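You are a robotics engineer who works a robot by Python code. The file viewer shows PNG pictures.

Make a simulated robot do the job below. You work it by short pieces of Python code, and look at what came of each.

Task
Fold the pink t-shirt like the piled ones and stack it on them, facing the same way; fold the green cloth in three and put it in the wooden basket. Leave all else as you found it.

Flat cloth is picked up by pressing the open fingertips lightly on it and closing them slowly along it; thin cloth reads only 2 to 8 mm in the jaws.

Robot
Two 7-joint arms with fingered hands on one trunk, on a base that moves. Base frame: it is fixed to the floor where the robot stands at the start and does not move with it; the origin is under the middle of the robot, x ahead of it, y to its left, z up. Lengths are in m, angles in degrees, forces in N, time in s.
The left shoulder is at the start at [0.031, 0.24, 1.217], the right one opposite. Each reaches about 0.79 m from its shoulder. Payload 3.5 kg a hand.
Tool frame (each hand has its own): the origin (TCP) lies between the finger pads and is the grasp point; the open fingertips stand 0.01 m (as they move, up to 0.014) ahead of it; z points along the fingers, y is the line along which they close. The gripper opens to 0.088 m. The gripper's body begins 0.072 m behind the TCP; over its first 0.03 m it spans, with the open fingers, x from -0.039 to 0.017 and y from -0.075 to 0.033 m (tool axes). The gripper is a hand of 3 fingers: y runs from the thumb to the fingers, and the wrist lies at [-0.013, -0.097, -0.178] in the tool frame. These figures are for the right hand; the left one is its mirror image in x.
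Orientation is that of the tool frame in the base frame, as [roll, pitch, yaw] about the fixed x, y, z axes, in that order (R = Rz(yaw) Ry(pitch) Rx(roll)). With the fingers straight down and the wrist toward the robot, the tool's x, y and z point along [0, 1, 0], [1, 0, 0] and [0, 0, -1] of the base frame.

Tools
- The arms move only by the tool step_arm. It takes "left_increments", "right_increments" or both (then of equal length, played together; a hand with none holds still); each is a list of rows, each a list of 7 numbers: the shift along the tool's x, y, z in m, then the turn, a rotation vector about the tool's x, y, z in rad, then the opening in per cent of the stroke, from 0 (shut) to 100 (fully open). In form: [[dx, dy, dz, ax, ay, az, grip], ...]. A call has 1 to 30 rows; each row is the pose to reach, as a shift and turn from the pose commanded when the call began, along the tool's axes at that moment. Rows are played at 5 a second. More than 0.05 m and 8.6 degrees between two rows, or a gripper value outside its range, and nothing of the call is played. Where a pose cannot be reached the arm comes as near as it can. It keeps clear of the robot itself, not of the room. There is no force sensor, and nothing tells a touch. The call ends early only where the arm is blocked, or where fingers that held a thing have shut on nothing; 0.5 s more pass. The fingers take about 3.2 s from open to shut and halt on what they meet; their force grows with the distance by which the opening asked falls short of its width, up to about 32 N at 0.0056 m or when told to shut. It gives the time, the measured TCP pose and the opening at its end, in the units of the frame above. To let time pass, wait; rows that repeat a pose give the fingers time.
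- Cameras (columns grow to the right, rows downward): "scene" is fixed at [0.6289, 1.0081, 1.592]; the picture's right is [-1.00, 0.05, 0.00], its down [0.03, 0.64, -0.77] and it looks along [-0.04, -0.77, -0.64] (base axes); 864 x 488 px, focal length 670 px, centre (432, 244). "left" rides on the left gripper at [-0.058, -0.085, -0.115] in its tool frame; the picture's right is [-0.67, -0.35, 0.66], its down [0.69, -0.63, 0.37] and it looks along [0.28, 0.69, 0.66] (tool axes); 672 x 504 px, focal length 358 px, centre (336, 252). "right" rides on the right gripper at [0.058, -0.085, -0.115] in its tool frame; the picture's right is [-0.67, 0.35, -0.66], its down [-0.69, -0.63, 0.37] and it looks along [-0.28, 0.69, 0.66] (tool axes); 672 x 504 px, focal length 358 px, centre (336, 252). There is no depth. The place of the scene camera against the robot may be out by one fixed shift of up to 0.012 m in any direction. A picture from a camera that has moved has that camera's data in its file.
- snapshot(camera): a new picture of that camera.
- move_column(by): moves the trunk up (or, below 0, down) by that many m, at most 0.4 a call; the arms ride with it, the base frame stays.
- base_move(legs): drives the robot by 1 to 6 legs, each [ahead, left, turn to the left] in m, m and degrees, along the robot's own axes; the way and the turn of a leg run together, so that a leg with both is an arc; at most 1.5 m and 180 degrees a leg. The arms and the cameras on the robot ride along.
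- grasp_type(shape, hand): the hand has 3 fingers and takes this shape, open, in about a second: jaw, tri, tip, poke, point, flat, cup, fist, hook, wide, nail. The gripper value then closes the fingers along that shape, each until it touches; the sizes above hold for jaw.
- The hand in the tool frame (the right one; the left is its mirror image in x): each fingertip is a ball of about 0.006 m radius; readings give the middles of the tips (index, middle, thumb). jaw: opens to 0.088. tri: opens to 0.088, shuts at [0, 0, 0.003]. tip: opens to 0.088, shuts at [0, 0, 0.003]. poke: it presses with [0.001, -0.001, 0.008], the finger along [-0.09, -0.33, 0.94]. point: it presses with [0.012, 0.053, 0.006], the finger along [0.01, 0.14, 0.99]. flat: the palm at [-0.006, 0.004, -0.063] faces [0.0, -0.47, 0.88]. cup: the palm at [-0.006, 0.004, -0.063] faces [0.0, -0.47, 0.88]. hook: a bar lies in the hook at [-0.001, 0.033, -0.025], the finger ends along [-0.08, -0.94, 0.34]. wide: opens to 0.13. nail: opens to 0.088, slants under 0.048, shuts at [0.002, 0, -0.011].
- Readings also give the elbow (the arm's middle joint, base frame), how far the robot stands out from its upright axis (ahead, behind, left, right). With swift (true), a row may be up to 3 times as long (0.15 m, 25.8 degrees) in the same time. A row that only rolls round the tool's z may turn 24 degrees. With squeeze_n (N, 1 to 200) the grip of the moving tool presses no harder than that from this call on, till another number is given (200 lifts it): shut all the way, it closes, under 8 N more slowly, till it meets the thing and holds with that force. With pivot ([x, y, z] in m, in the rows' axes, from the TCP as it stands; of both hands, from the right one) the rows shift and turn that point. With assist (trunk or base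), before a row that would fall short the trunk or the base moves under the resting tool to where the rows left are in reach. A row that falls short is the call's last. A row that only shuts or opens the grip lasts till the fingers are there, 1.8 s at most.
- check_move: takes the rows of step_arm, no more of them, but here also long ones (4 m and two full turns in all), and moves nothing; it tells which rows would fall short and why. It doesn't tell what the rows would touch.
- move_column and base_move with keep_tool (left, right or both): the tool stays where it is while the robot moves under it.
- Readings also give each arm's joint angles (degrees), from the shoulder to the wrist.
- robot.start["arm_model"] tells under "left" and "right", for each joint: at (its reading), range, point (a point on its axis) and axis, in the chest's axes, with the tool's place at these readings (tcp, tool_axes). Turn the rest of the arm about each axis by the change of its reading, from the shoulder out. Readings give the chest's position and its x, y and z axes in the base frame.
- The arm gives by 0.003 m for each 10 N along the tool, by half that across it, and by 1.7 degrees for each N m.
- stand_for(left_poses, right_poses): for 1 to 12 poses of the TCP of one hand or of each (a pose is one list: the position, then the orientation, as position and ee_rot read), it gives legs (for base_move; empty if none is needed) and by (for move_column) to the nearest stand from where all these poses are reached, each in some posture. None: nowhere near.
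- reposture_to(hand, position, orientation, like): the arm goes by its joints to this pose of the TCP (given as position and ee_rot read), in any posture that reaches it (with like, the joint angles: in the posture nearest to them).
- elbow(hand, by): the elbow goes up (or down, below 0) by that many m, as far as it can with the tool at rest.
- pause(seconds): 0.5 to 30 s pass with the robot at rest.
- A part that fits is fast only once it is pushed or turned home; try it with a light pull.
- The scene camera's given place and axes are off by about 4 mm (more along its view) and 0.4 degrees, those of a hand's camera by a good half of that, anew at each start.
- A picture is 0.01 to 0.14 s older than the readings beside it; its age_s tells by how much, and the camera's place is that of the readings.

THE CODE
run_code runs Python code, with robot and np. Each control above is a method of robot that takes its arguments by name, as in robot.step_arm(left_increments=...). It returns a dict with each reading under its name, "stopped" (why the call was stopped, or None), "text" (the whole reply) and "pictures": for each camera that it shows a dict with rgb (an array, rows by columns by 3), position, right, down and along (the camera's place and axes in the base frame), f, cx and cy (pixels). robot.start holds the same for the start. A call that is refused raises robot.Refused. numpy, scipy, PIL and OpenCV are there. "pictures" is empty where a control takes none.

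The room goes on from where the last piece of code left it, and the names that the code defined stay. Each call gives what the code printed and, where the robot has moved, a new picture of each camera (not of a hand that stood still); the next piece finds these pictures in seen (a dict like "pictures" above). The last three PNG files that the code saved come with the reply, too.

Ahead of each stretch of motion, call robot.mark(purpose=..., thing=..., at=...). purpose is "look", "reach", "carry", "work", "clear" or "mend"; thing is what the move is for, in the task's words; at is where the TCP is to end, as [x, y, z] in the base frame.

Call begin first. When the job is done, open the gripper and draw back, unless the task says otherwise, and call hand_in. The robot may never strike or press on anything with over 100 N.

Request:
begin()

```text
The code runs in /workdir/runs/start0.
t: 0.0
left_position: [0.3674, 0.17, 0.9063]
left_ee_rot: [-180.0, 0.0, 90.0]
left_gripper_width: 0.0877
left_shape: jaw
left_fingertips: [[-0.0053, 0.0497, 0.0023], [0.0091, 0.0499, 0.0034], [0.0, -0.05, 0.0007]]
left_joint angles: [-0.6, -7.8, -9.7, 135.1, 26.3, -115.6, 39.6]
left_elbow: [0.036, 0.195, 0.918]
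right_position: [0.4961, -0.1756, 0.9882]
right_ee_rot: [-179.8, -0.1, 89.9]
right_gripper_width: 0.0877
right_shape: jaw
right_fingertips: [[0.005, 0.0499, 0.0016], [-0.0096, 0.0497, 0.0031], [0.0, -0.0505, 0.0004]]
right_joint angles: [31.8, 2.5, -0.9, 115.2, 47.2, -132.9, 58.3]
right_elbow: [0.202, -0.235, 0.963]
trunk travel left (down, up): [-0.294, 0.16]
robot x, y, heading: [0.0008, 0.0029, 0.0]
stands out: [0.56, 0.23, 0.3, 0.3]
chest position: [-0.007, -0.0001, 1.2189]
chest axes: [[0.9975, 0.0, -0.0711], [0.0, 1.0, 0.0001], [0.0711, -0.0001, 0.9975]]
at 0 s; pictures: scene, right, left
```

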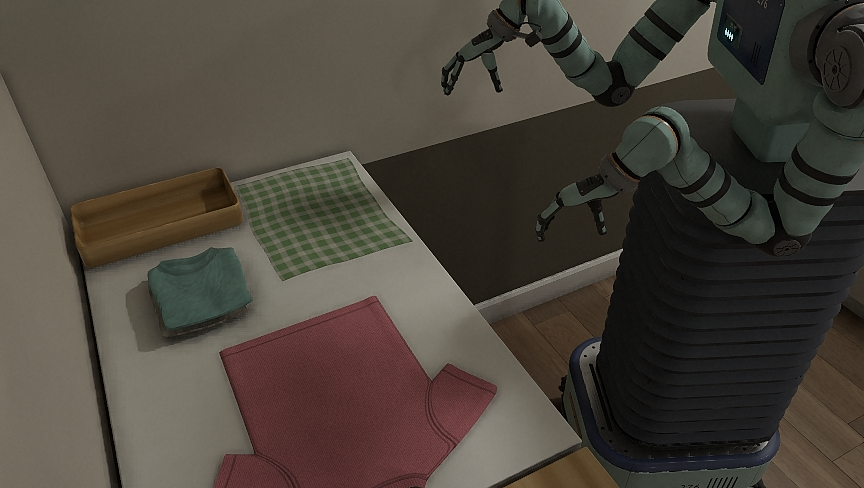

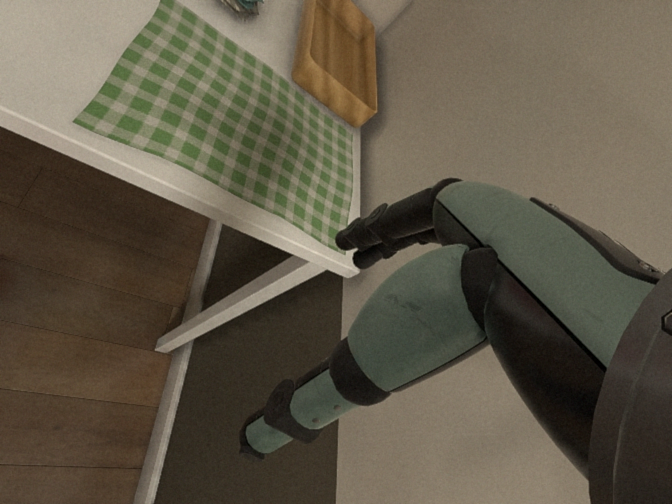

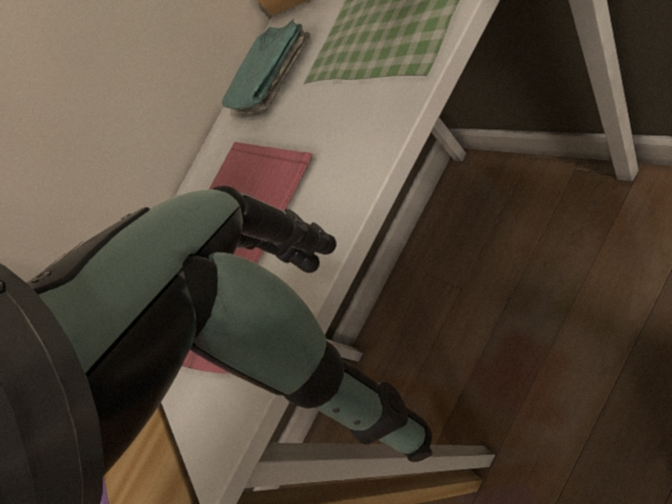

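```python
import numpy as np, cv2, json
from PIL import Image
S=robot.start
print(S.keys())
print(S['text'])
for k,p in S['pictures'].items():
    print(k,{a:(b if a!='rgb' else b.shape) for a,b in p.items()})
print(json.dumps(S['arm_model'],default=lambda o:np.array(o).tolist()))
P0=S['pictures']
def crop(p,box,scale,name):
    im=Image.fromarray(np.array(p['rgb']).astype(np.uint8)).crop(box)
    im=im.resize((int(im.width*scale),int(im.height*scale)),Image.LANCZOS)
    a=np.array(im).astype(float)
    a=np.clip((a/255)**0.75*255*1.15,0,255)
    Image.fromarray(a.astype(np.uint8)).save(name)
crop(P0['scene'],(110,220,290,360),6,'a.png')
crop(P0['scene'],(40,130,620,488),2.4,'b.png')
crop(P0['left'],(190,0,350,140),6,'c.png')
```

```text
dict_keys(['stopped', 'text', 't', 'left_position', 'left_ee_rot', 'left_gripper_width', 'left_shape', 'left_fingertips', 'left_joint angles', 'left_elbow', 'right_position', 'right_ee_rot', 'right_gripper_width', 'right_shape', 'right_fingertips', 'right_joint angles', 'right_elbow', 'trunk travel left (down, up)', 'robot x, y, heading', 'stands out', 'chest position', 'chest axes', 'pictures', 'arm_model'])
t: 0.0
left_position: [0.3674, 0.17, 0.9063]
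left_ee_rot: [-180.0, 0.0, 90.0]
left_gripper_width: 0.0877
left_shape: jaw
left_fingertips: [[-0.0053, 0.0497, 0.0023], [0.0091, 0.0499, 0.0034], [0.0, -0.05, 0.0007]]
left_joint angles: [-0.6, -7.8, -9.7, 135.1, 26.3, -115.6, 39.6]
left_elbow: [0.036, 0.195, 0.918]
right_position: [0.4961, -0.1756, 0.9882]
right_ee_rot: [-179.8, -0.1, 89.9]
right_gripper_width: 0.0877
right_shape: jaw
right_fingertips: [[0.005, 0.0499, 0.0016], [-0.0096, 0.0497, 0.0031], [0.0, -0.0505, 0.0004]]
right_joint angles: [31.8, 2.5, -0.9, 115.2, 47.2, -132.9, 58.3]
right_elbow: [0.202, -0.235, 0.963]
trunk travel left (down, up): [-0.294, 0.16]
robot x, y, heading: [0.0008, 0.0029, 0.0]
stands out: [0.56, 0.23, 0.3, 0.3]
chest position: [-0.007, -0.0001, 1.2189]
chest axes: [[0.9975, 0.0, -0.0711], [0.0, 1.0, 0.0001], [0.0711, -0.0001, 0.9975]]
scene {'position': array([0.6289, 1.0081, 1.592 ]), 'right': array([-0.9987,  0.051 ,  0.    ]), 'down': array([ 0.0325,  0.6369, -0.7703]), 'along': array([-0.0393, -0.7693, -0.6377]), 'f': 670.4, 'cx': 432.0, 'cy': 244.0, 'age_s': 0.084, 'rgb': (488, 864, 3)}
right {'position': array([ 0.411 , -0.1173,  1.1028]), 'right': array([ 0.3491, -0.6713,  0.6537]), 'down': array([-0.6322, -0.6837, -0.3645]), 'along': array([ 0.6917, -0.286 , -0.6631]), 'f': 357.6, 'cx': 336.0, 'cy': 252.0, 'age_s': 0.02, 'rgb': (504, 672, 3)}
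left {'position': array([0.2822, 0.1115, 1.0213]), 'right': array([-0.3495, -0.6698, -0.6551]), 'down': array([-0.6287,  0.6862, -0.3661]), 'along': array([ 0.6947,  0.2839, -0.6609]), 'f': 357.6, 'cx': 336.0, 'cy': 252.0, 'age_s': 0.015, 'rgb': (504, 672, 3)}
{"left": {"at": [-0.6, -7.84, -9.73, 135.06, 26.29, -115.61, 39.58], "range": [[-66.0, 170.0], [-23.0, 147.0], [-147.0, 147.0], [2.0, 144.0], [-164.0, 164.0], [-164.0, 164.0], [-172.0, 172.0]], "point": [[0.0379, 0.1731, 0.0011], [0.0376, 0.2405, 0.0011], [0.0369, 0.2282, -0.0884], [0.0638, 0.1947, -0.2968], [0.148, 0.1867, -0.2516], [0.2845, 0.183, -0.1133], [0.3207, 0.1829, -0.1547]], "axis": [[0.0005, -0.9554, -0.2954], [1.0, 0.0031, -0.0083], [0.0078, 0.1365, 0.9906], [-0.1648, -0.9769, 0.1359], [-0.7022, 0.0195, -0.7117], [-0.7448, -0.6671, 0.0139], [-0.6579, 0.0005, 0.7531]], "slides": [false, false, false, false, false, false, false], "tcp": [0.394, 0.1702, -0.2836], "tool_axes": [[0.0005, 1.0, -0.0003], [0.9974, -0.0004, 0.0722], [0.0722, -0.0003, -0.9974]]}, "right": {"at": [31.8, 2.47, -0.88, 115.18, 47.17, -132.9, 58.26], "range": [[-66.0, 170.0], [-23.0, 147.0], [-147.0, 147.0], [2.0, 144.0], [-164.0, 164.0], [-164.0, 164.0], [-172.0, 172.0]], "point": [[0.0379, -0.1729, 0.0011], [0.0483, -0.2394, 0.004], [0.0945, -0.2394, -0.0737], [0.2267, -0.2345, -0.2403], [0.3007, -0.2183, -0.1814], [0.4074, -0.1882, -0.0218], [0.4435, -0.1882, -0.0633]], "axis": [[-0.0005, -0.9553, 0.2956], [-0.8491, -0.1558, -0.5048], [0.5111, -0.0002, -0.8595], [0.1468, -0.9853, 0.0875], [0.549, 0.1548, 0.8214], [0.8835, -0.4566, 0.1044], [0.6556, 0.0004, -0.7551]], "slides": [false, false, false, false, false, false, false], "tcp": [0.5164, -0.1754, -0.1925], "tool_axes": [[0.0011, 1.0, 0.0015], [0.9976, -0.0012, 0.0691], [0.0691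, 0.0014, -0.9976]]}}
at 0 s; pictures: a.png, b.png, c.png
```

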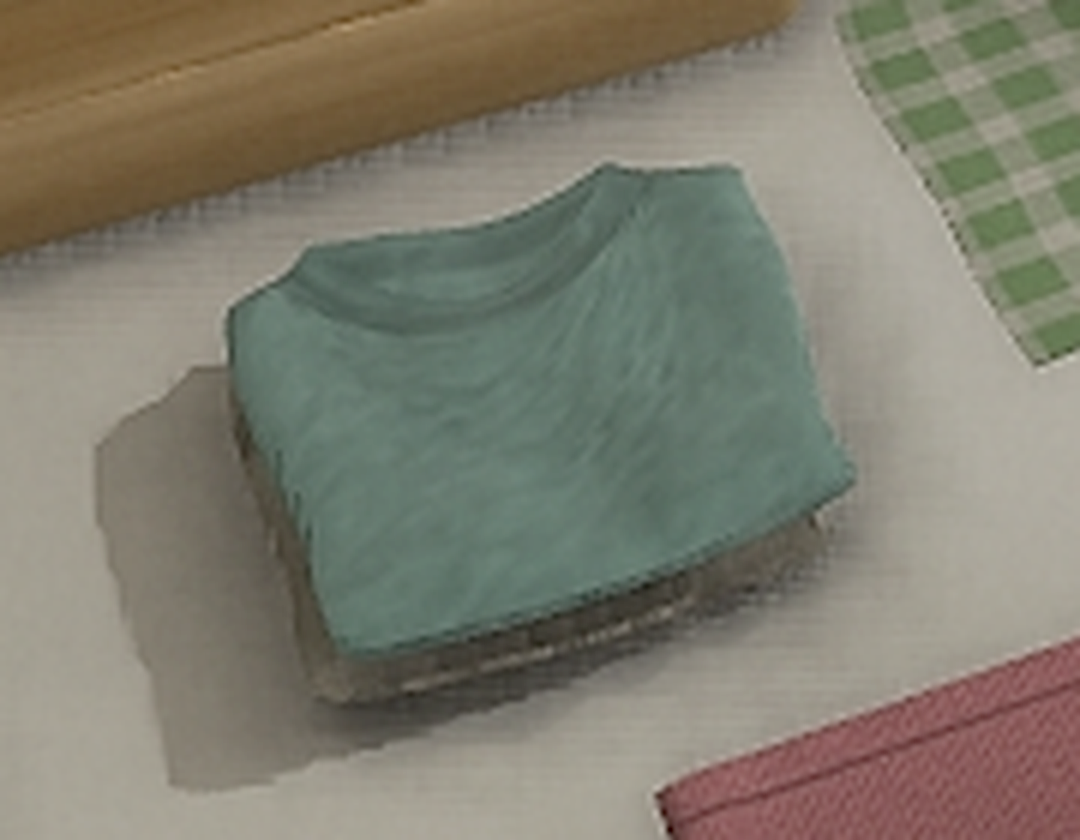

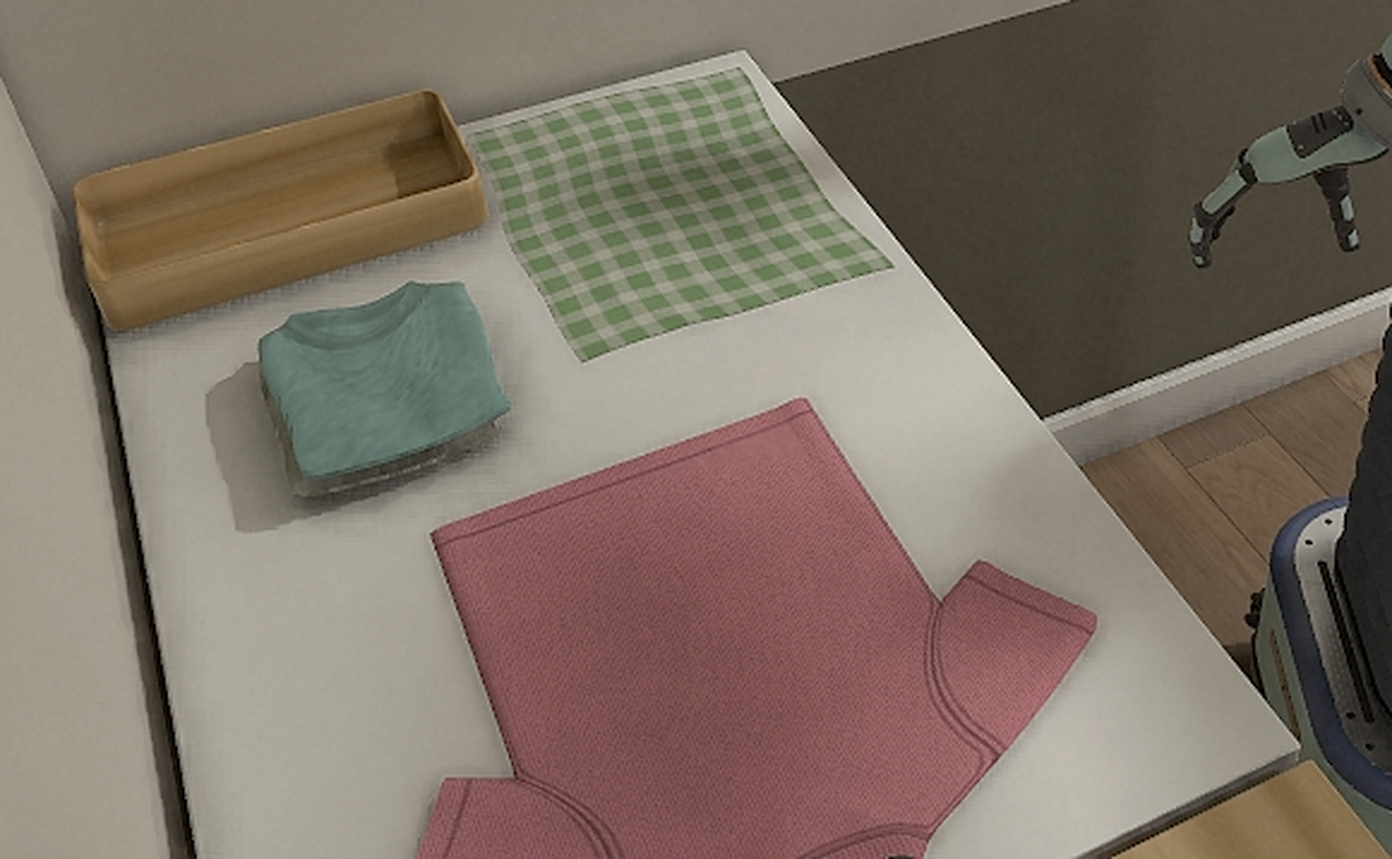

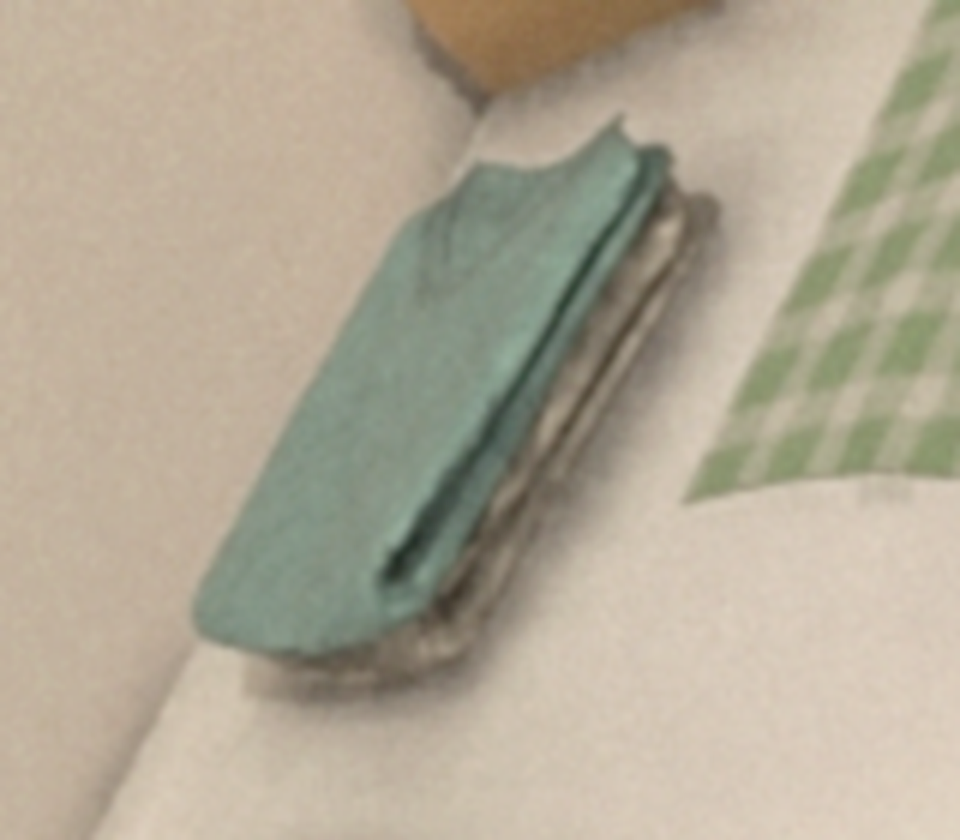

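```python
def ray(p,u,v):
    d=np.array(p['along'])+np.array(p['right'])*(u-p['cx'])/p['f']+np.array(p['down'])*(v-p['cy'])/p['f']
    return np.array(p['position']),d/np.linalg.norm(d)
def tri(*obs):
    A=np.zeros((3,3));b=np.zeros(3)
    for p,u,v in obs:
        o,d=ray(p,u,v);M=np.eye(3)-np.outer(d,d);A+=M;b+=M@o
    x=np.linalg.solve(A,b)
    e=[np.linalg.norm(np.cross(x-ray(*o)[0],ray(*o)[1])) for o in obs]
    return x.round(4),np.round(e,4)
def onz(p,u,v,z):
    o,d=ray(p,u,v);return o+d*(z-o[2])/d[2]
def proj(p,X):
    X=np.array(X)-np.array(p['position'])
    z=X@np.array(p['along'])
    return np.stack([p['cx']+p['f']*(X@np.array(p['right']))/z,p['cy']+p['f']*(X@np.array(p['down']))/z],-1)
sc,L,R=P0['scene'],P0['left'],P0['right']
print('green far-left',tri((sc,283,280.5),(L,304,83)))
print('green near-left',tri((sc,412,241),(L,427,74),(R,74,121)))
print('green near-right',tri((sc,350,158),(R,344,253)))
print('green far-right',tri((sc,234,184),(R,353,127)))
print('table corner',tri((sc,351,151),(R,360,272)))
print('pink hem near',tri((sc,375,295.5),(L,313,153)))
print('pink hem far',tri((sc,220,352),(L,235,143)))
crop(R,(40,0,400,300),3.5,'a.png')
crop(L,(90,0,470,504),2.5,'b.png')
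```

```text
green far-left (array([0.8479, 0.1221, 0.7843]), array([0.0004, 0.0004]))
green near-left (array([0.6181, 0.0266, 0.7867]), array([0.0015, 0.0019, 0.0022]))
green near-right (array([ 0.7452, -0.2625,  0.7925]), array([0.0007, 0.0007]))
green far-right (array([ 0.9812, -0.1666,  0.7955]), array([0.0022, 0.0022]))
table corner (array([ 0.7451, -0.2988,  0.7887]), array([0.0002, 0.0002]))
pink hem near (array([0.6841, 0.173 , 0.7884]), array([0.0005, 0.0005]))
pink hem far (array([0.9276, 0.2839, 0.7832]), array([0.0007, 0.0007]))
at 0 s; pictures: a.png, b.png
```

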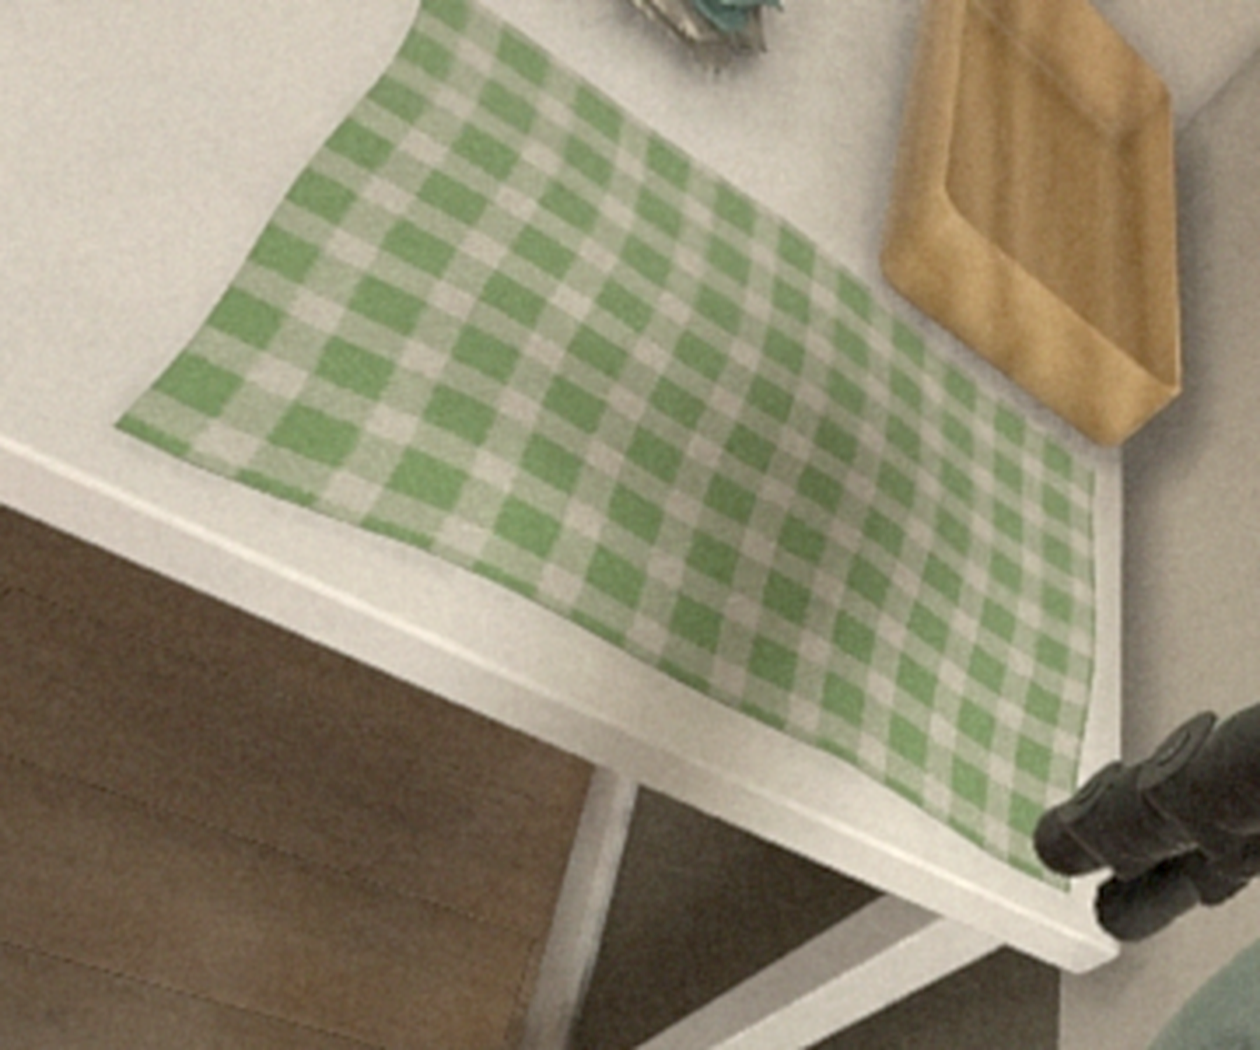

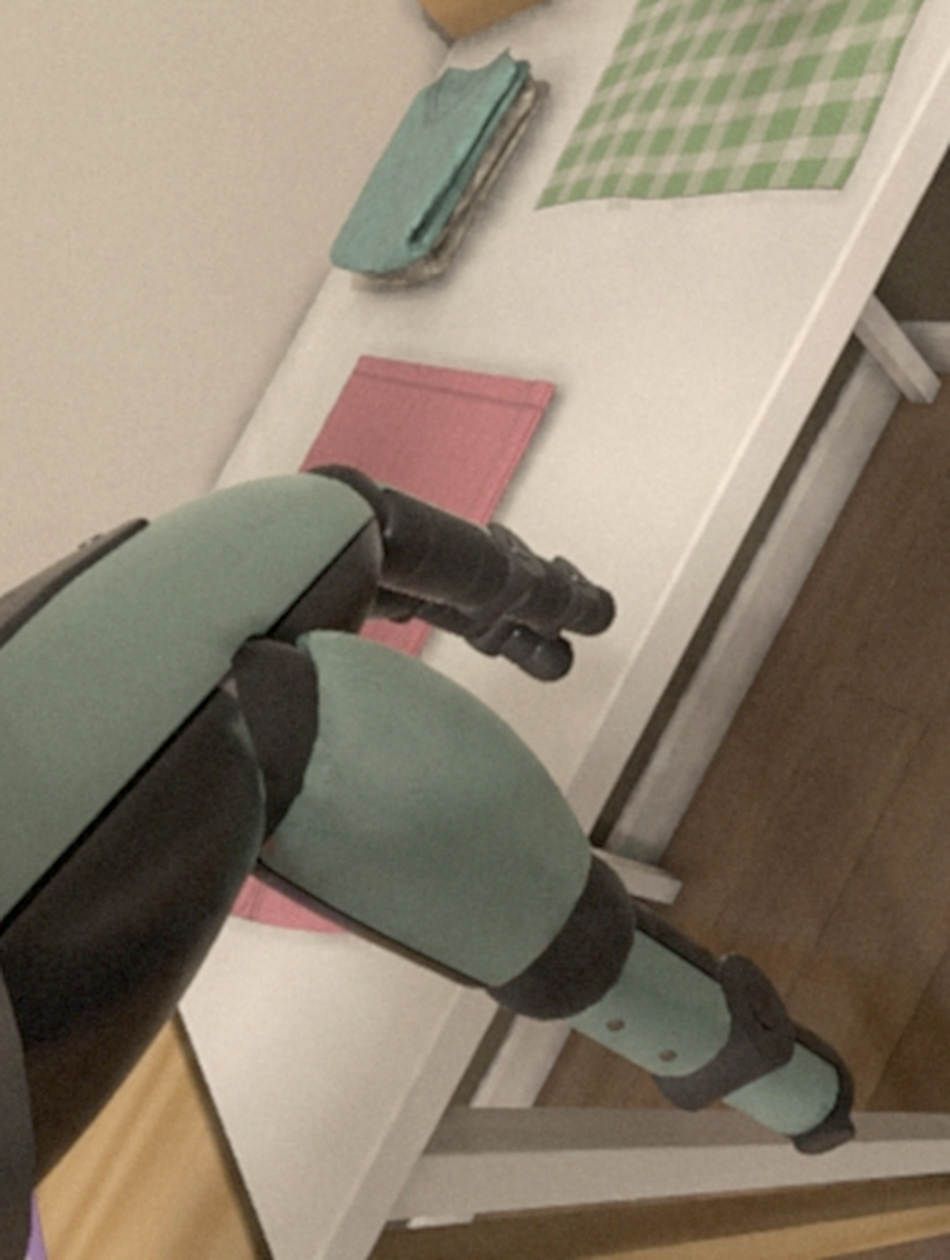

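```python
ZT=0.785
print('table front edge',onz(sc,351,151,ZT),onz(sc,581,442,ZT))
print('table back edge',onz(sc,84,270,ZT),onz(sc,120,487,ZT))
print('table left edge',onz(sc,581,442,ZT),onz(sc,490,486,ZT))
a=onz(sc,351,151,ZT);b=onz(sc,581,442,ZT)
d=(b-a)/np.linalg.norm(b-a)
TH=np.arctan2(-d[0],d[1]);print(np.degrees(TH))
```

```text
table front edge [ 0.74574138 -0.30509507  0.785     ] [0.39416279 0.47657715 0.785     ]
table back edge [1.20960772 0.07598534 0.785     ] [1.0137533  0.51331084 0.785     ]
table left edge [0.39416279 0.47657715 0.785     ] [0.52846472 0.53665723 0.785     ]
24.217143631504317
at 0 s; pictures: none, as the robot has not moved
```

```python
c_,s_=np.cos(TH),np.sin(TH)
RT=np.array([[c_,-s_,0],[s_,c_,0],[0,0,1]])
def T2B(p): return RT@np.array(p,float)
def B2T(p): return RT.T@np.array(p,float)
def topview(p,z=None,ur=(0.5,1.2),vr=(-0.65,0.35),res=1400,name='top.png',grid=0.05,marks=None,gain=1.15):
    z=ZT if z is None else z
    W=int((vr[1]-vr[0])*res);H=int((ur[1]-ur[0])*res)
    vv=vr[1]-np.arange(W)/res;uu=ur[1]-np.arange(H)/res
    U,V=np.meshgrid(uu,vv,indexing='ij')
    X=np.stack([U,V,np.full_like(U,z)],-1)@RT.T
    px=proj(p,X).astype(np.float32)
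    dep=(X-np.array(p['position']))@np.array(p['along'])
    px[dep<0.01]=-100
    im=cv2.remap(np.array(p['rgb']).astype(np.uint8),px[...,0]-0.5,px[...,1]-0.5,cv2.INTER_CUBIC)
    im=np.clip((im/255.)**0.75*255*gain,0,255).astype(np.uint8)
    ov=im.copy()
    if grid:
        for u in np.arange(np.ceil(ur[0]/grid)*grid,ur[1],grid):
            y=int(round((ur[1]-u)*res));cv2.line(ov,(0,y),(W,y),(0,0,255),1)
        for v in np.arange(np.ceil(vr[0]/grid)*grid,vr[1],grid):
            x=int(round((vr[1]-v)*res));cv2.line(ov,(x,0),(x,H),(0,0,255),1)
        im=cv2.addWeighted(ov,0.25,im,0.75,0)
        for u in np.arange(np.ceil(ur[0]/grid)*grid,ur[1],grid):
            y=int(round((ur[1]-u)*res));cv2.putText(im,'%.2f'%u,(2,y-2),0,0.45,(255,255,0),1)
        for v in np.arange(np.ceil(vr[0]/grid)*grid,vr[1],grid):
            x=int(round((vr[1]-v)*res));cv2.putText(im,'%.2f'%v,(x+2,12),0,0.45,(255,255,0),1)
    for m in (marks or []):
        cv2.circle(im,(int((vr[1]-m[1])*res),int((ur[1]-m[0])*res)),4,(255,255,0),-1)
    if name: Image.fromarray(im).save(name)
    return im
topview(sc,name='a.png')
topview(L,name='b.png')
topview(R,name='c.png');
```

```text
at 0 s; pictures: a.png, b.png, c.png
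```

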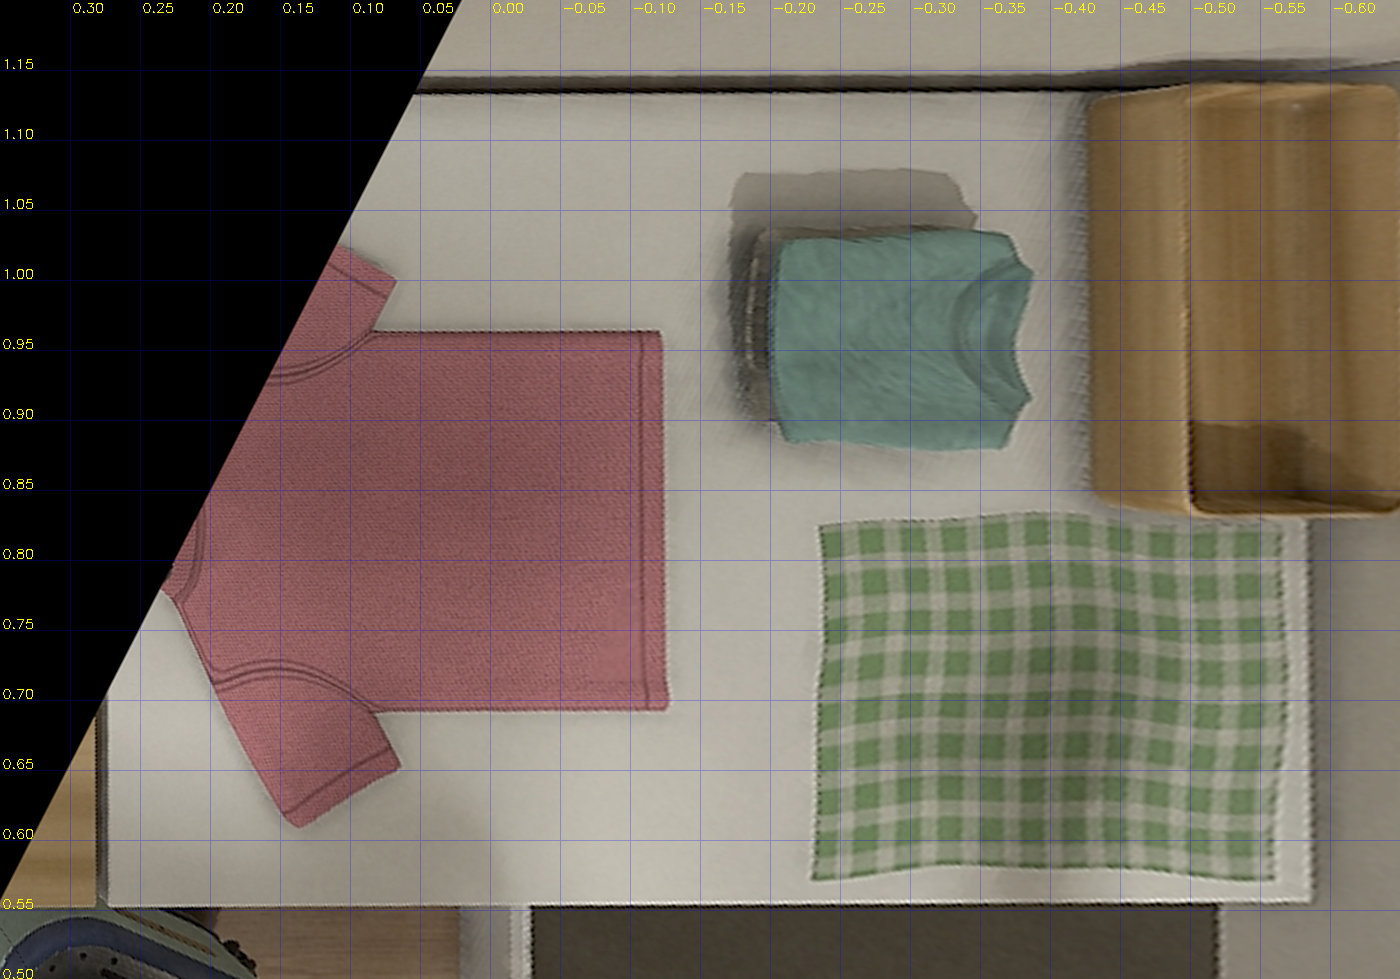

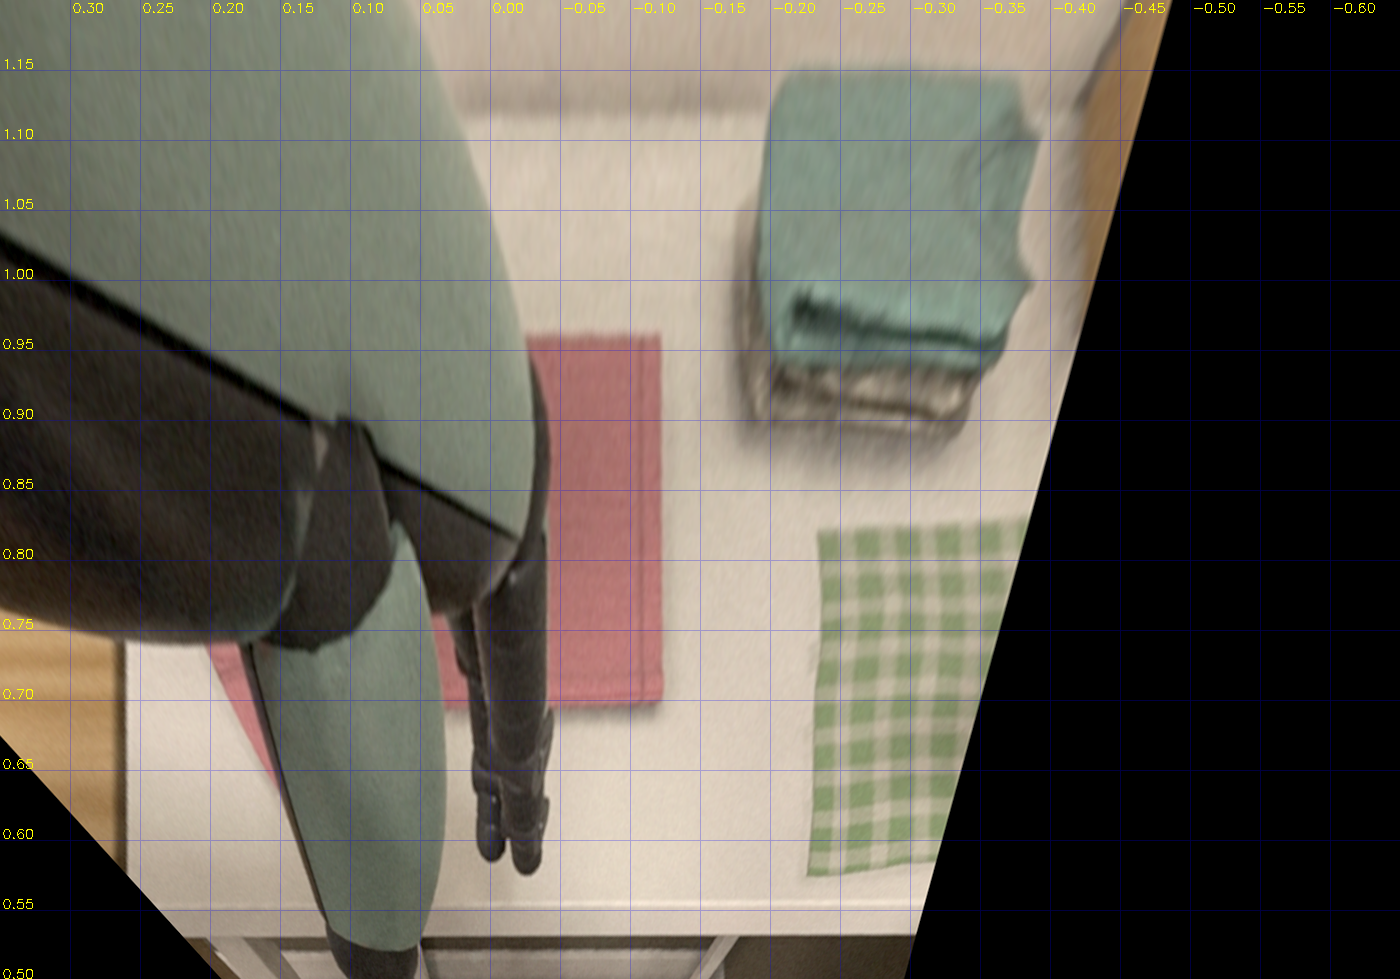

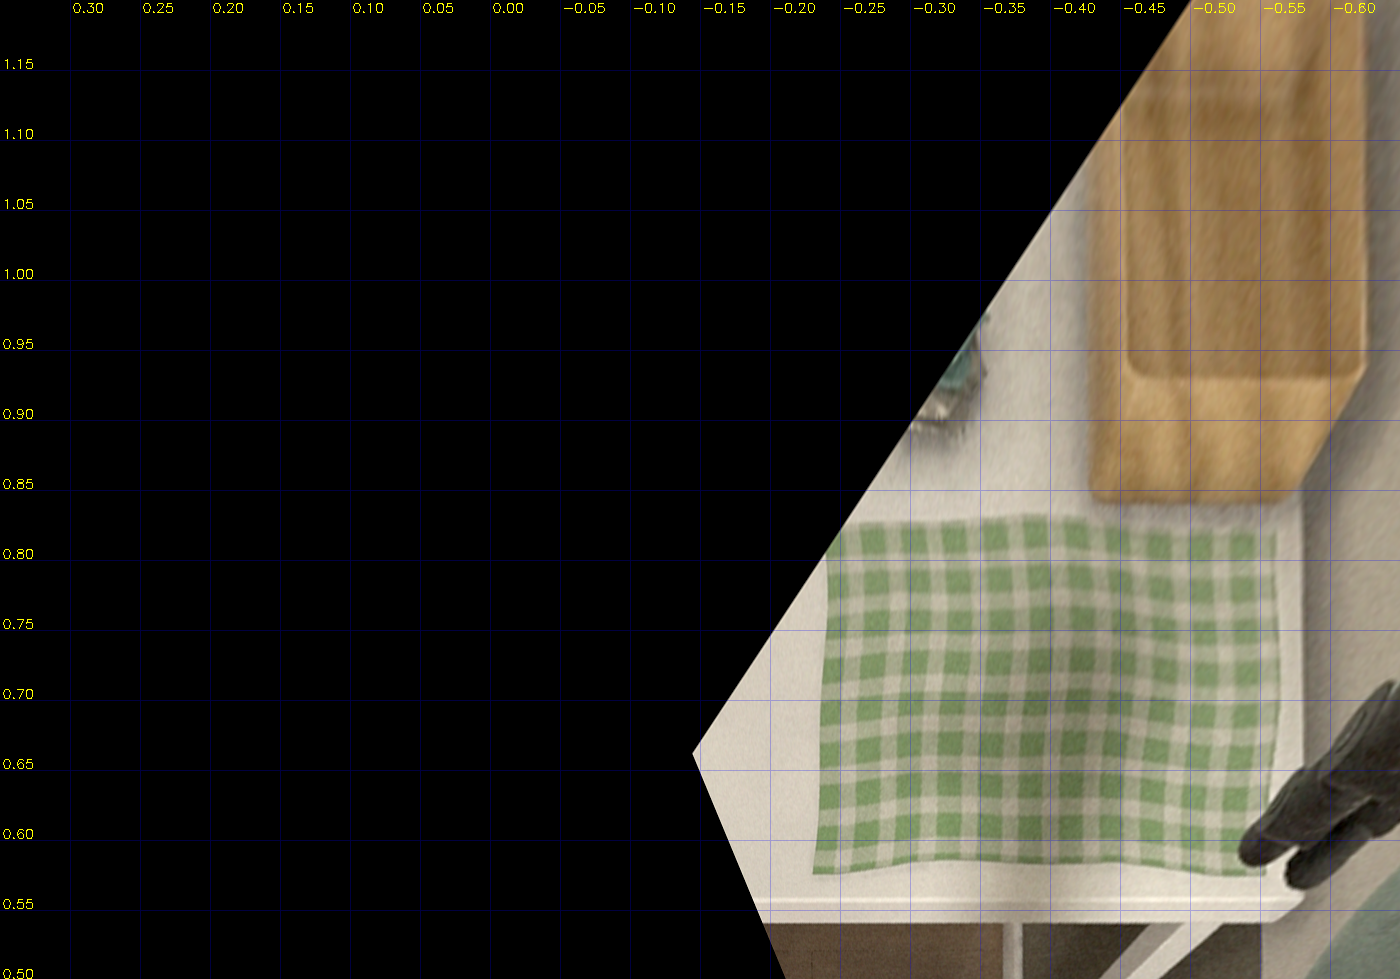

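```python
from scipy.spatial.transform import Rotation as Rot
np.set_printoptions(suppress=True,precision=4,linewidth=150)
def triT(*o):
    x,e=tri(*o);return B2T(x),e
def A(x,y): return (sc,110+x/6,220+y/6)
def C(x,y): return (L,190+x/6,y/6)
print('neck near',triT(A(607,163),C(620,115)))
print('neck far',triT(A(303,247),C(478,162)))
print('shoulder near',triT(A(740,168),C(640,160)))
print('shoulder far',triT(A(228,312),C(405,220)))
print('fold far',triT(A(335,640),C(195,610)))
print('collar',triT(A(470,335),C(430,300)))
# wall by skirting
print('wall',B2T(onz(sc,490,322,0)),B2T(onz(sc,615,277,0)))
# basket rim
def B(x,y): return (sc,40+x/2.4,130+y/2.4)
def Rr(x,y): return (R,40+x/3.5,y/3.5)
print('rim near right',triT(B(433,92),Rr(1178,392)))
print('rim near left',triT(B(477,177),Rr(940,195)))
print('rim far right',triT(B(77,183),Rr(1168,95)))
for z in (0.835,0.84,0.845):
    print(z,[B2T(onz(*B(*q),z)) for q in [(433,92),(479,177),(77,183),(105,280)]])
def RTool(yaw=0,tilt=0,roll=0):
    # table-frame yaw (deg, left +); tilt>0: fingers point forward; roll about the closing axis
    R0=np.array([[0,1,0],[1,0,0],[0,0,-1.]]).T
    return RT@Rot.from_euler('z',yaw,degrees=True).as_matrix()@Rot.from_euler('y',-tilt,degrees=True).as_matrix()@Rot.from_euler('x',roll,degrees=True).as_matrix()@R0
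def pose(p,**k):
    return list(T2B(p))+list(Rot.from_matrix(RTool(**k)).as_euler('xyz',degrees=True))
for name,lp,rp in [
 ('side folds',[pose([1.02,.13,.795]),pose([.63,.13,.795])],[pose([.95,-.11,.795]),pose([.70,-.11,.795])]),
 ('pile',[pose([1.02,-.27,.85],yaw=-45)],[pose([.9,-.27,.85])]),
 ('basket',[pose([1.09,-.5,.81],yaw=-45,tilt=20)],[pose([.88,-.5,.81])]),
 ]:
    r=robot.stand_for(left_poses=lp,right_poses=rp);print(name,r.get('text') if r else r)
```

```text
neck near (array([ 0.9183, -0.3472,  0.8132]), array([0.0018, 0.0018]))
neck far (array([ 1.0066, -0.3488,  0.8141]), array([0.0014, 0.0014]))
shoulder near (array([ 0.8834, -0.3241,  0.8149]), array([0.0021, 0.0021]))
shoulder far (array([ 1.0307, -0.3279,  0.8169]), array([0., 0.]))
fold far (array([ 1.0272, -0.1834,  0.8164]), array([0.0011, 0.0011]))
collar (array([ 0.9707, -0.2887,  0.8161]), array([0.001, 0.001]))
wall [ 0.1235 -0.6081  0.    ] [-0.3796 -0.5946  0.    ]
rim near right (array([ 0.8445, -0.5713,  0.8322]), array([0., 0.]))
rim near left (array([ 0.843 , -0.4272,  0.8339]), array([0.0013, 0.0013]))
rim far right (array([ 1.1284, -0.5758,  0.8268]), array([0.0009, 0.0009]))
0.835 [array([ 0.845 , -0.5667,  0.835 ]), array([ 0.8419, -0.4271,  0.835 ]), array([ 1.1271, -0.5643,  0.835 ]), array([ 1.1194, -0.4257,  0.835 ])]
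0.84 [array([ 0.8459, -0.5586,  0.84  ]), array([ 0.8428, -0.4199,  0.84  ]), array([ 1.1262, -0.5562,  0.84  ]), array([ 1.1185, -0.4185,  0.84  ])]
0.845 [array([ 0.8469, -0.5505,  0.845 ]), array([ 0.8438, -0.4127,  0.845 ]), array([ 1.1253, -0.5481,  0.845 ]), array([ 1.1177, -0.4113,  0.845 ])]
side folds legs: [[0.15, 0.45, 0.0]]
by: -0.2
pile legs: [[0.375, 0.0, 0.0]]
by: -0.2
basket legs: [[0.45, 0.0, 0.0], [0.0, 0.0, -15.0]]
by: -0.2
at 0 s; pictures: scene
```

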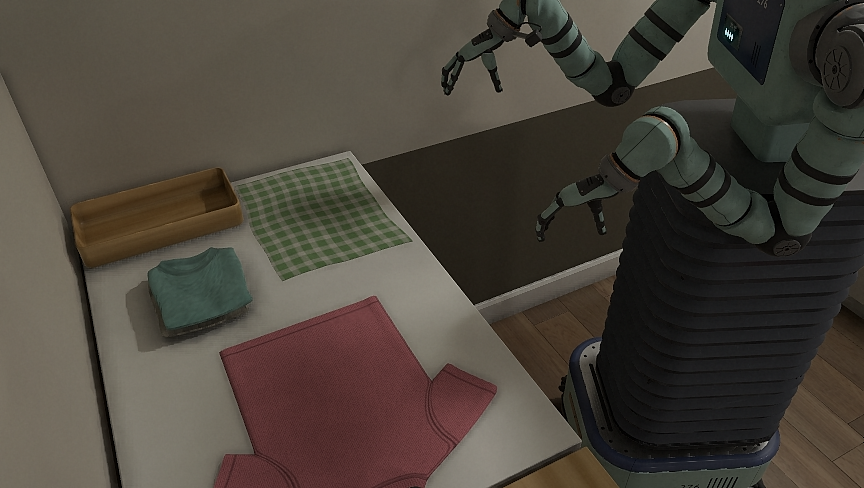

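```python
im=np.array(sc['rgb']).astype(np.uint8).copy()
im=np.clip((im/255.)**0.55*255*1.1,0,255).astype(np.uint8)
im=cv2.resize(im,None,fx=2.5,fy=2.5,interpolation=cv2.INTER_CUBIC)
def poly(im,p,X,col,s=2.5):
    cv2.polylines(im,[(proj(p,np.array(X))*s).astype(np.int32)],False,col,1)
for z,col in ((0.3,(255,255,0)),(0.785,(255,0,0))):
    for x in (0.1,0.15,0.2,0.25):
        poly(im,sc,[[x,-0.2,z],[x,0.2,z]],col)
    poly(im,sc,[[-0.2,0.2,z],[0.25,0.2,z]],col);poly(im,sc,[[-0.2,-0.2,z],[0.25,-0.2,z]],col)
Image.fromarray(im[:,1000:]).save('a.png')
```

```text
at 0 s; pictures: a.png
```

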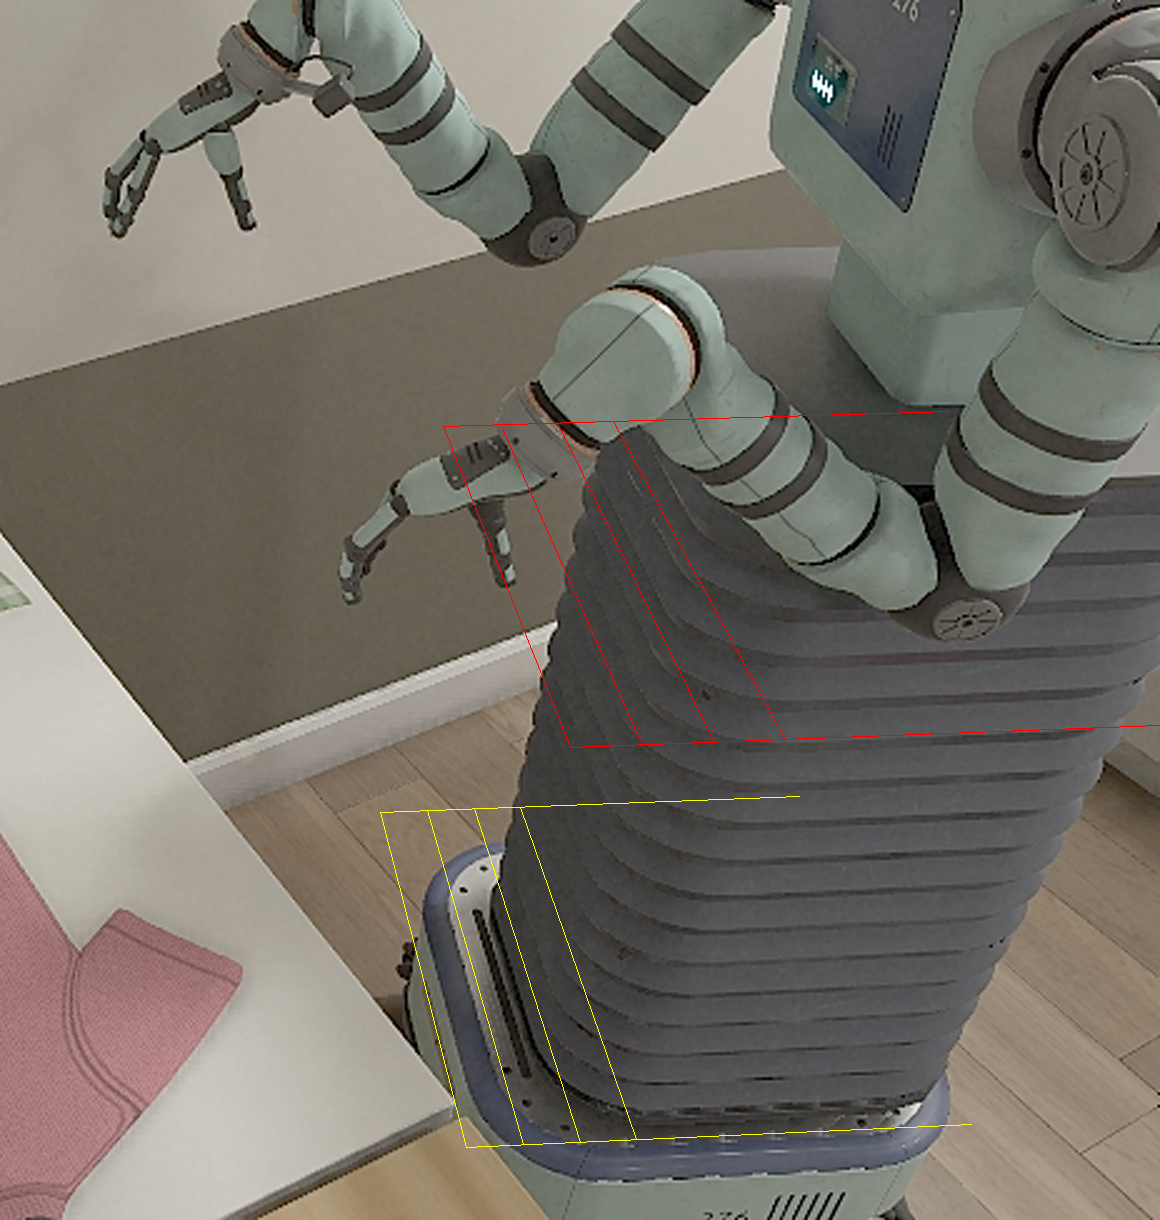

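```python
AM=S['arm_model']
ST=S
def chest(st): 
    return np.array(st['chest position']),np.array(st['chest axes']).T
def fk(h,q,ch):
    m=AM[h];Rm=np.eye(3);t=np.zeros(3);pts=[]
    for i in range(7):
        p=np.array(m['point'][i]);ax=np.array(m['axis'][i]);ax=ax/np.linalg.norm(ax)
        pts.append(Rm@p+t)
        Ri=Rot.from_rotvec(ax*np.radians(q[i]-m['at'][i])).as_matrix()
        t=Rm@(p-Ri@p)+t;Rm=Rm@Ri
    tcp=Rm@np.array(m['tcp'])+t;Rt=Rm@np.array(m['tool_axes']).T
    c,Rc=ch
    return c+Rc@tcp,Rc@Rt,np.array([c+Rc@p for p in pts])
for h in ('left','right'):
    p,Rm,pts=fk(h,S[h+'_joint angles'],chest(S));print(p,Rot.from_matrix(Rm).as_euler('xyz',degrees=True));print(pts)
def cur(h,st=None):
    st=st or ST
    return np.array(st[h+'_position']),Rot.from_euler('xyz',st[h+'_ee_rot'],degrees=True).as_matrix()
def row(p0,R0,p,Rm,g):
    return list(R0.T@(p-p0))+list(Rot.from_matrix(R0.T@Rm).as_rotvec())+[g]
p0,R0=cur('left')
for x in (0.6,0.65,0.7,0.72,0.75,0.8,0.85):
    r=robot.check_move(left_increments=[row(p0,R0,np.array([x,0.17,0.795]),R0,100)])
    print(x,r['text'])
```

```text
[0.3659 0.1705 0.9082] [179.8954   0.0034  90.017 ]
[[0.0309 0.173  1.2173]
 [0.0306 0.2404 1.2173]
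 [0.0235 0.2282 1.1281]
 [0.0355 0.1949 0.9183]
 [0.1227 0.1869 0.9574]
 [0.2686 0.1832 1.0858]
 [0.3018 0.1831 1.0419]]
[ 0.4944 -0.1755  0.9903] [-179.9049   -0.0962   89.9284]
[[ 0.0309 -0.173   1.2173]
 [ 0.0415 -0.2395  1.2194]
 [ 0.082  -0.2395  1.1386]
 [ 0.2021 -0.2347  0.9631]
 [ 0.28   -0.2185  1.0166]
 [ 0.3978 -0.1883  1.1682]
 [ 0.4308 -0.1883  1.1243]]
0.6 every row is in reach
left fingertips at the last pose, as now bent (base frame): [[0.648, 0.165, 0.794], [0.649, 0.179, 0.793], [0.549, 0.17, 0.795]]
0.65 every row is in reach
left fingertips at the last pose, as now bent (base frame): [[0.698, 0.165, 0.794], [0.699, 0.179, 0.793], [0.599, 0.17, 0.795]]
0.7 left hand would fall short: row 1 (row 1: the arm is stretched; short by 0.021 m and 0.0 degrees; the last pose is in reach with the trunk moved by -0.1 m; with assist the robot looks for a place from which the rows are in reach)
left fingertips at the last pose, as now bent (base frame): [[0.748, 0.165, 0.794], [0.749, 0.179, 0.793], [0.649, 0.17, 0.795]]
0.72 left hand would fall short: row 1 (row 1: the arm is stretched; short by 0.039 m and 0.0 degrees; the last pose is in reach with the trunk moved by -0.15 m; with assist the robot looks for a place from which the rows are in reach)
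left fingertips at the last pose, as now bent (base frame): [[0.768, 0.165, 0.794], [0.769, 0.179, 0.793], [0.669, 0.17, 0.795]]
0.75 left hand would fall short: row 1 (row 1: the arm is stretched; short by 0.067 m and 0.0 degrees; the last pose is in reach with the trunk moved by -0.2 m; with assist the robot looks for a place from which the rows are in reach)
left fingertips at the last pose, as now bent (base frame): [[0.798, 0.165, 0.795], [0.799, 0.179, 0.794], [0.699, 0.17, 0.795]]
0.8 left hand would fall short: row 1 (row 1: the arm is stretched; short by 0.113 m and 0.0 degrees; the last pose is in reach with the trunk moved by -0.25 m; with assist the robot looks for a place from which the rows are in reach)
left fingertips at the last pose, as now bent (base frame): [[0.848, 0.165, 0.795], [0.849, 0.179, 0.794], [0.749, 0.17, 0.795]]
0.85 left hand would fall short: row 1 (row 1: the arm is stretched; short by 0.161 m and 0.0 degrees; no clear posture reaches the last pose from here; it does with the base 0.2 m ahead and 0.0 to the left and the trunk moved by -0.15; with assist the robot looks for a place from which the rows are in reach)
left fingertips at the last pose, as now bent (base frame): [[0.898, 0.165, 0.795], [0.899, 0.179, 0.794], [0.799, 0.17, 0.796]]
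at 0 s; pictures: scene
```

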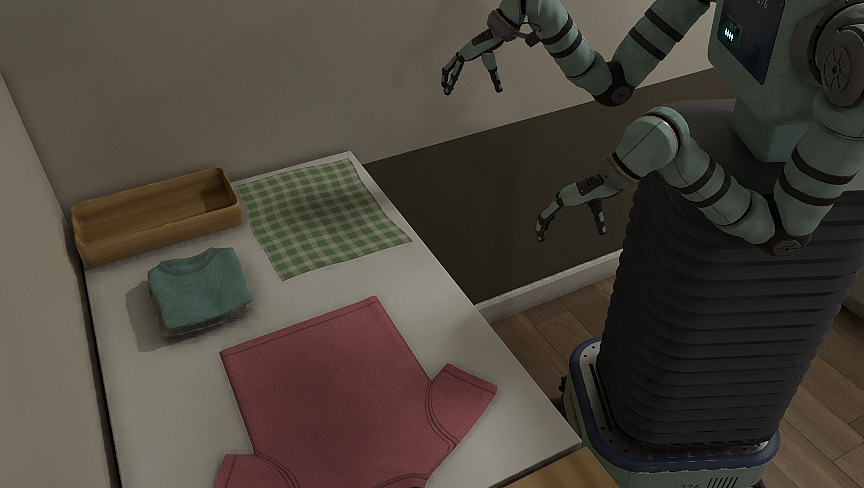

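```python
def leg_to(u,v,head_deg,st=None):
    st=st or ST
    x,y,h=st['robot x, y, heading'];h=np.radians(h)
    tgt=T2B([u,v,0])[:2]-np.array([x,y])
    d=np.array([[np.cos(h),np.sin(h)],[-np.sin(h),np.cos(h)]])@tgt
    th=TH+np.radians(head_deg)-h
    if abs(th)>1e-4:
        V=np.array([[np.sin(th)/th,-(1-np.cos(th))/th],[(1-np.cos(th))/th,np.sin(th)/th]])
        d=np.linalg.solve(V,d)
    return [float(d[0]),float(d[1]),float(np.degrees(th))]
def show(st):
    for h in ('left','right'):
        print(h,'T',B2T(st[h+'_position']),'rot',st[h+'_ee_rot'],'w',st[h+'_gripper_width'],'elbow',B2T(st[h+'_elbow']),'q',st[h+'_joint angles'])
    x,y,hd=st['robot x, y, heading']
    print('base',B2T([x,y,0])[:2],hd-np.degrees(TH),'chest',B2T(st['chest position']),'t',st['t'],'stopped',st['stopped'])
lg=leg_to(0.32,0.02,0);print(lg)
robot.mark(purpose='reach',thing='pink t-shirt',at=list(T2B([0.69,0.19,0.906])))
ST=robot.base_move(legs=[lg]);print(ST['text']);show(ST)
```

```text
[0.3095941683566366, 0.08464075419983341, 24.217143631504317]
t: 2.6
left_position: [0.5473, 0.4505, 0.9052]
left_ee_rot: [-179.8, 0.0, 114.2]
left_gripper_width: 0.0877
left_shape: jaw
left_fingertips: [[-0.0053, 0.0497, 0.0023], [0.0091, 0.0499, 0.0034], [0.0, -0.05, 0.0007]]
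left_joint angles: [-0.6, -7.8, -9.7, 134.9, 26.3, -115.6, 39.6]
left_elbow: [0.234, 0.336, 0.918]
right_position: [0.8063, 0.188, 0.9876]
right_ee_rot: [-179.6, -0.1, 114.1]
right_gripper_width: 0.0877
right_shape: jaw
right_fingertips: [[0.005, 0.0499, 0.0016], [-0.0096, 0.0497, 0.0031], [0.0, -0.0505, 0.0004]]
right_joint angles: [31.9, 2.4, -0.8, 115.1, 47.2, -133.0, 58.3]
right_elbow: [0.561, 0.013, 0.963]
trunk travel left (down, up): [-0.294, 0.16]
robot x, y, heading: [0.2785, 0.1434, 24.0]
stands out: [0.56, 0.25, 0.3, 0.3]
chest position: [0.2756, 0.1421, 1.2189]
chest axes: [[0.9099, 0.4084, -0.0725], [-0.4095, 0.9123, -0.0002], [0.0661, 0.0299, 0.9974]]
left T [0.6839 0.1864 0.9052] rot [-179.8, 0.0, 114.2] w 0.0877 elbow [0.3512 0.2104 0.918 ] q [-0.6, -7.8, -9.7, 134.9, 26.3, -115.6, 39.6]
right T [ 0.8125 -0.1593  0.9876] rot [-179.6, -0.1, 114.1] w 0.0877 elbow [ 0.517  -0.2183  0.963 ] q [31.9, 2.4, -0.8, 115.1, 47.2, -133.0, 58.3]
base [0.3128 0.0165] -0.21714363150431737 chest [0.3096 0.0165 1.2189] t 2.6 stopped None
at 3 s; pictures: scene, right, left
```

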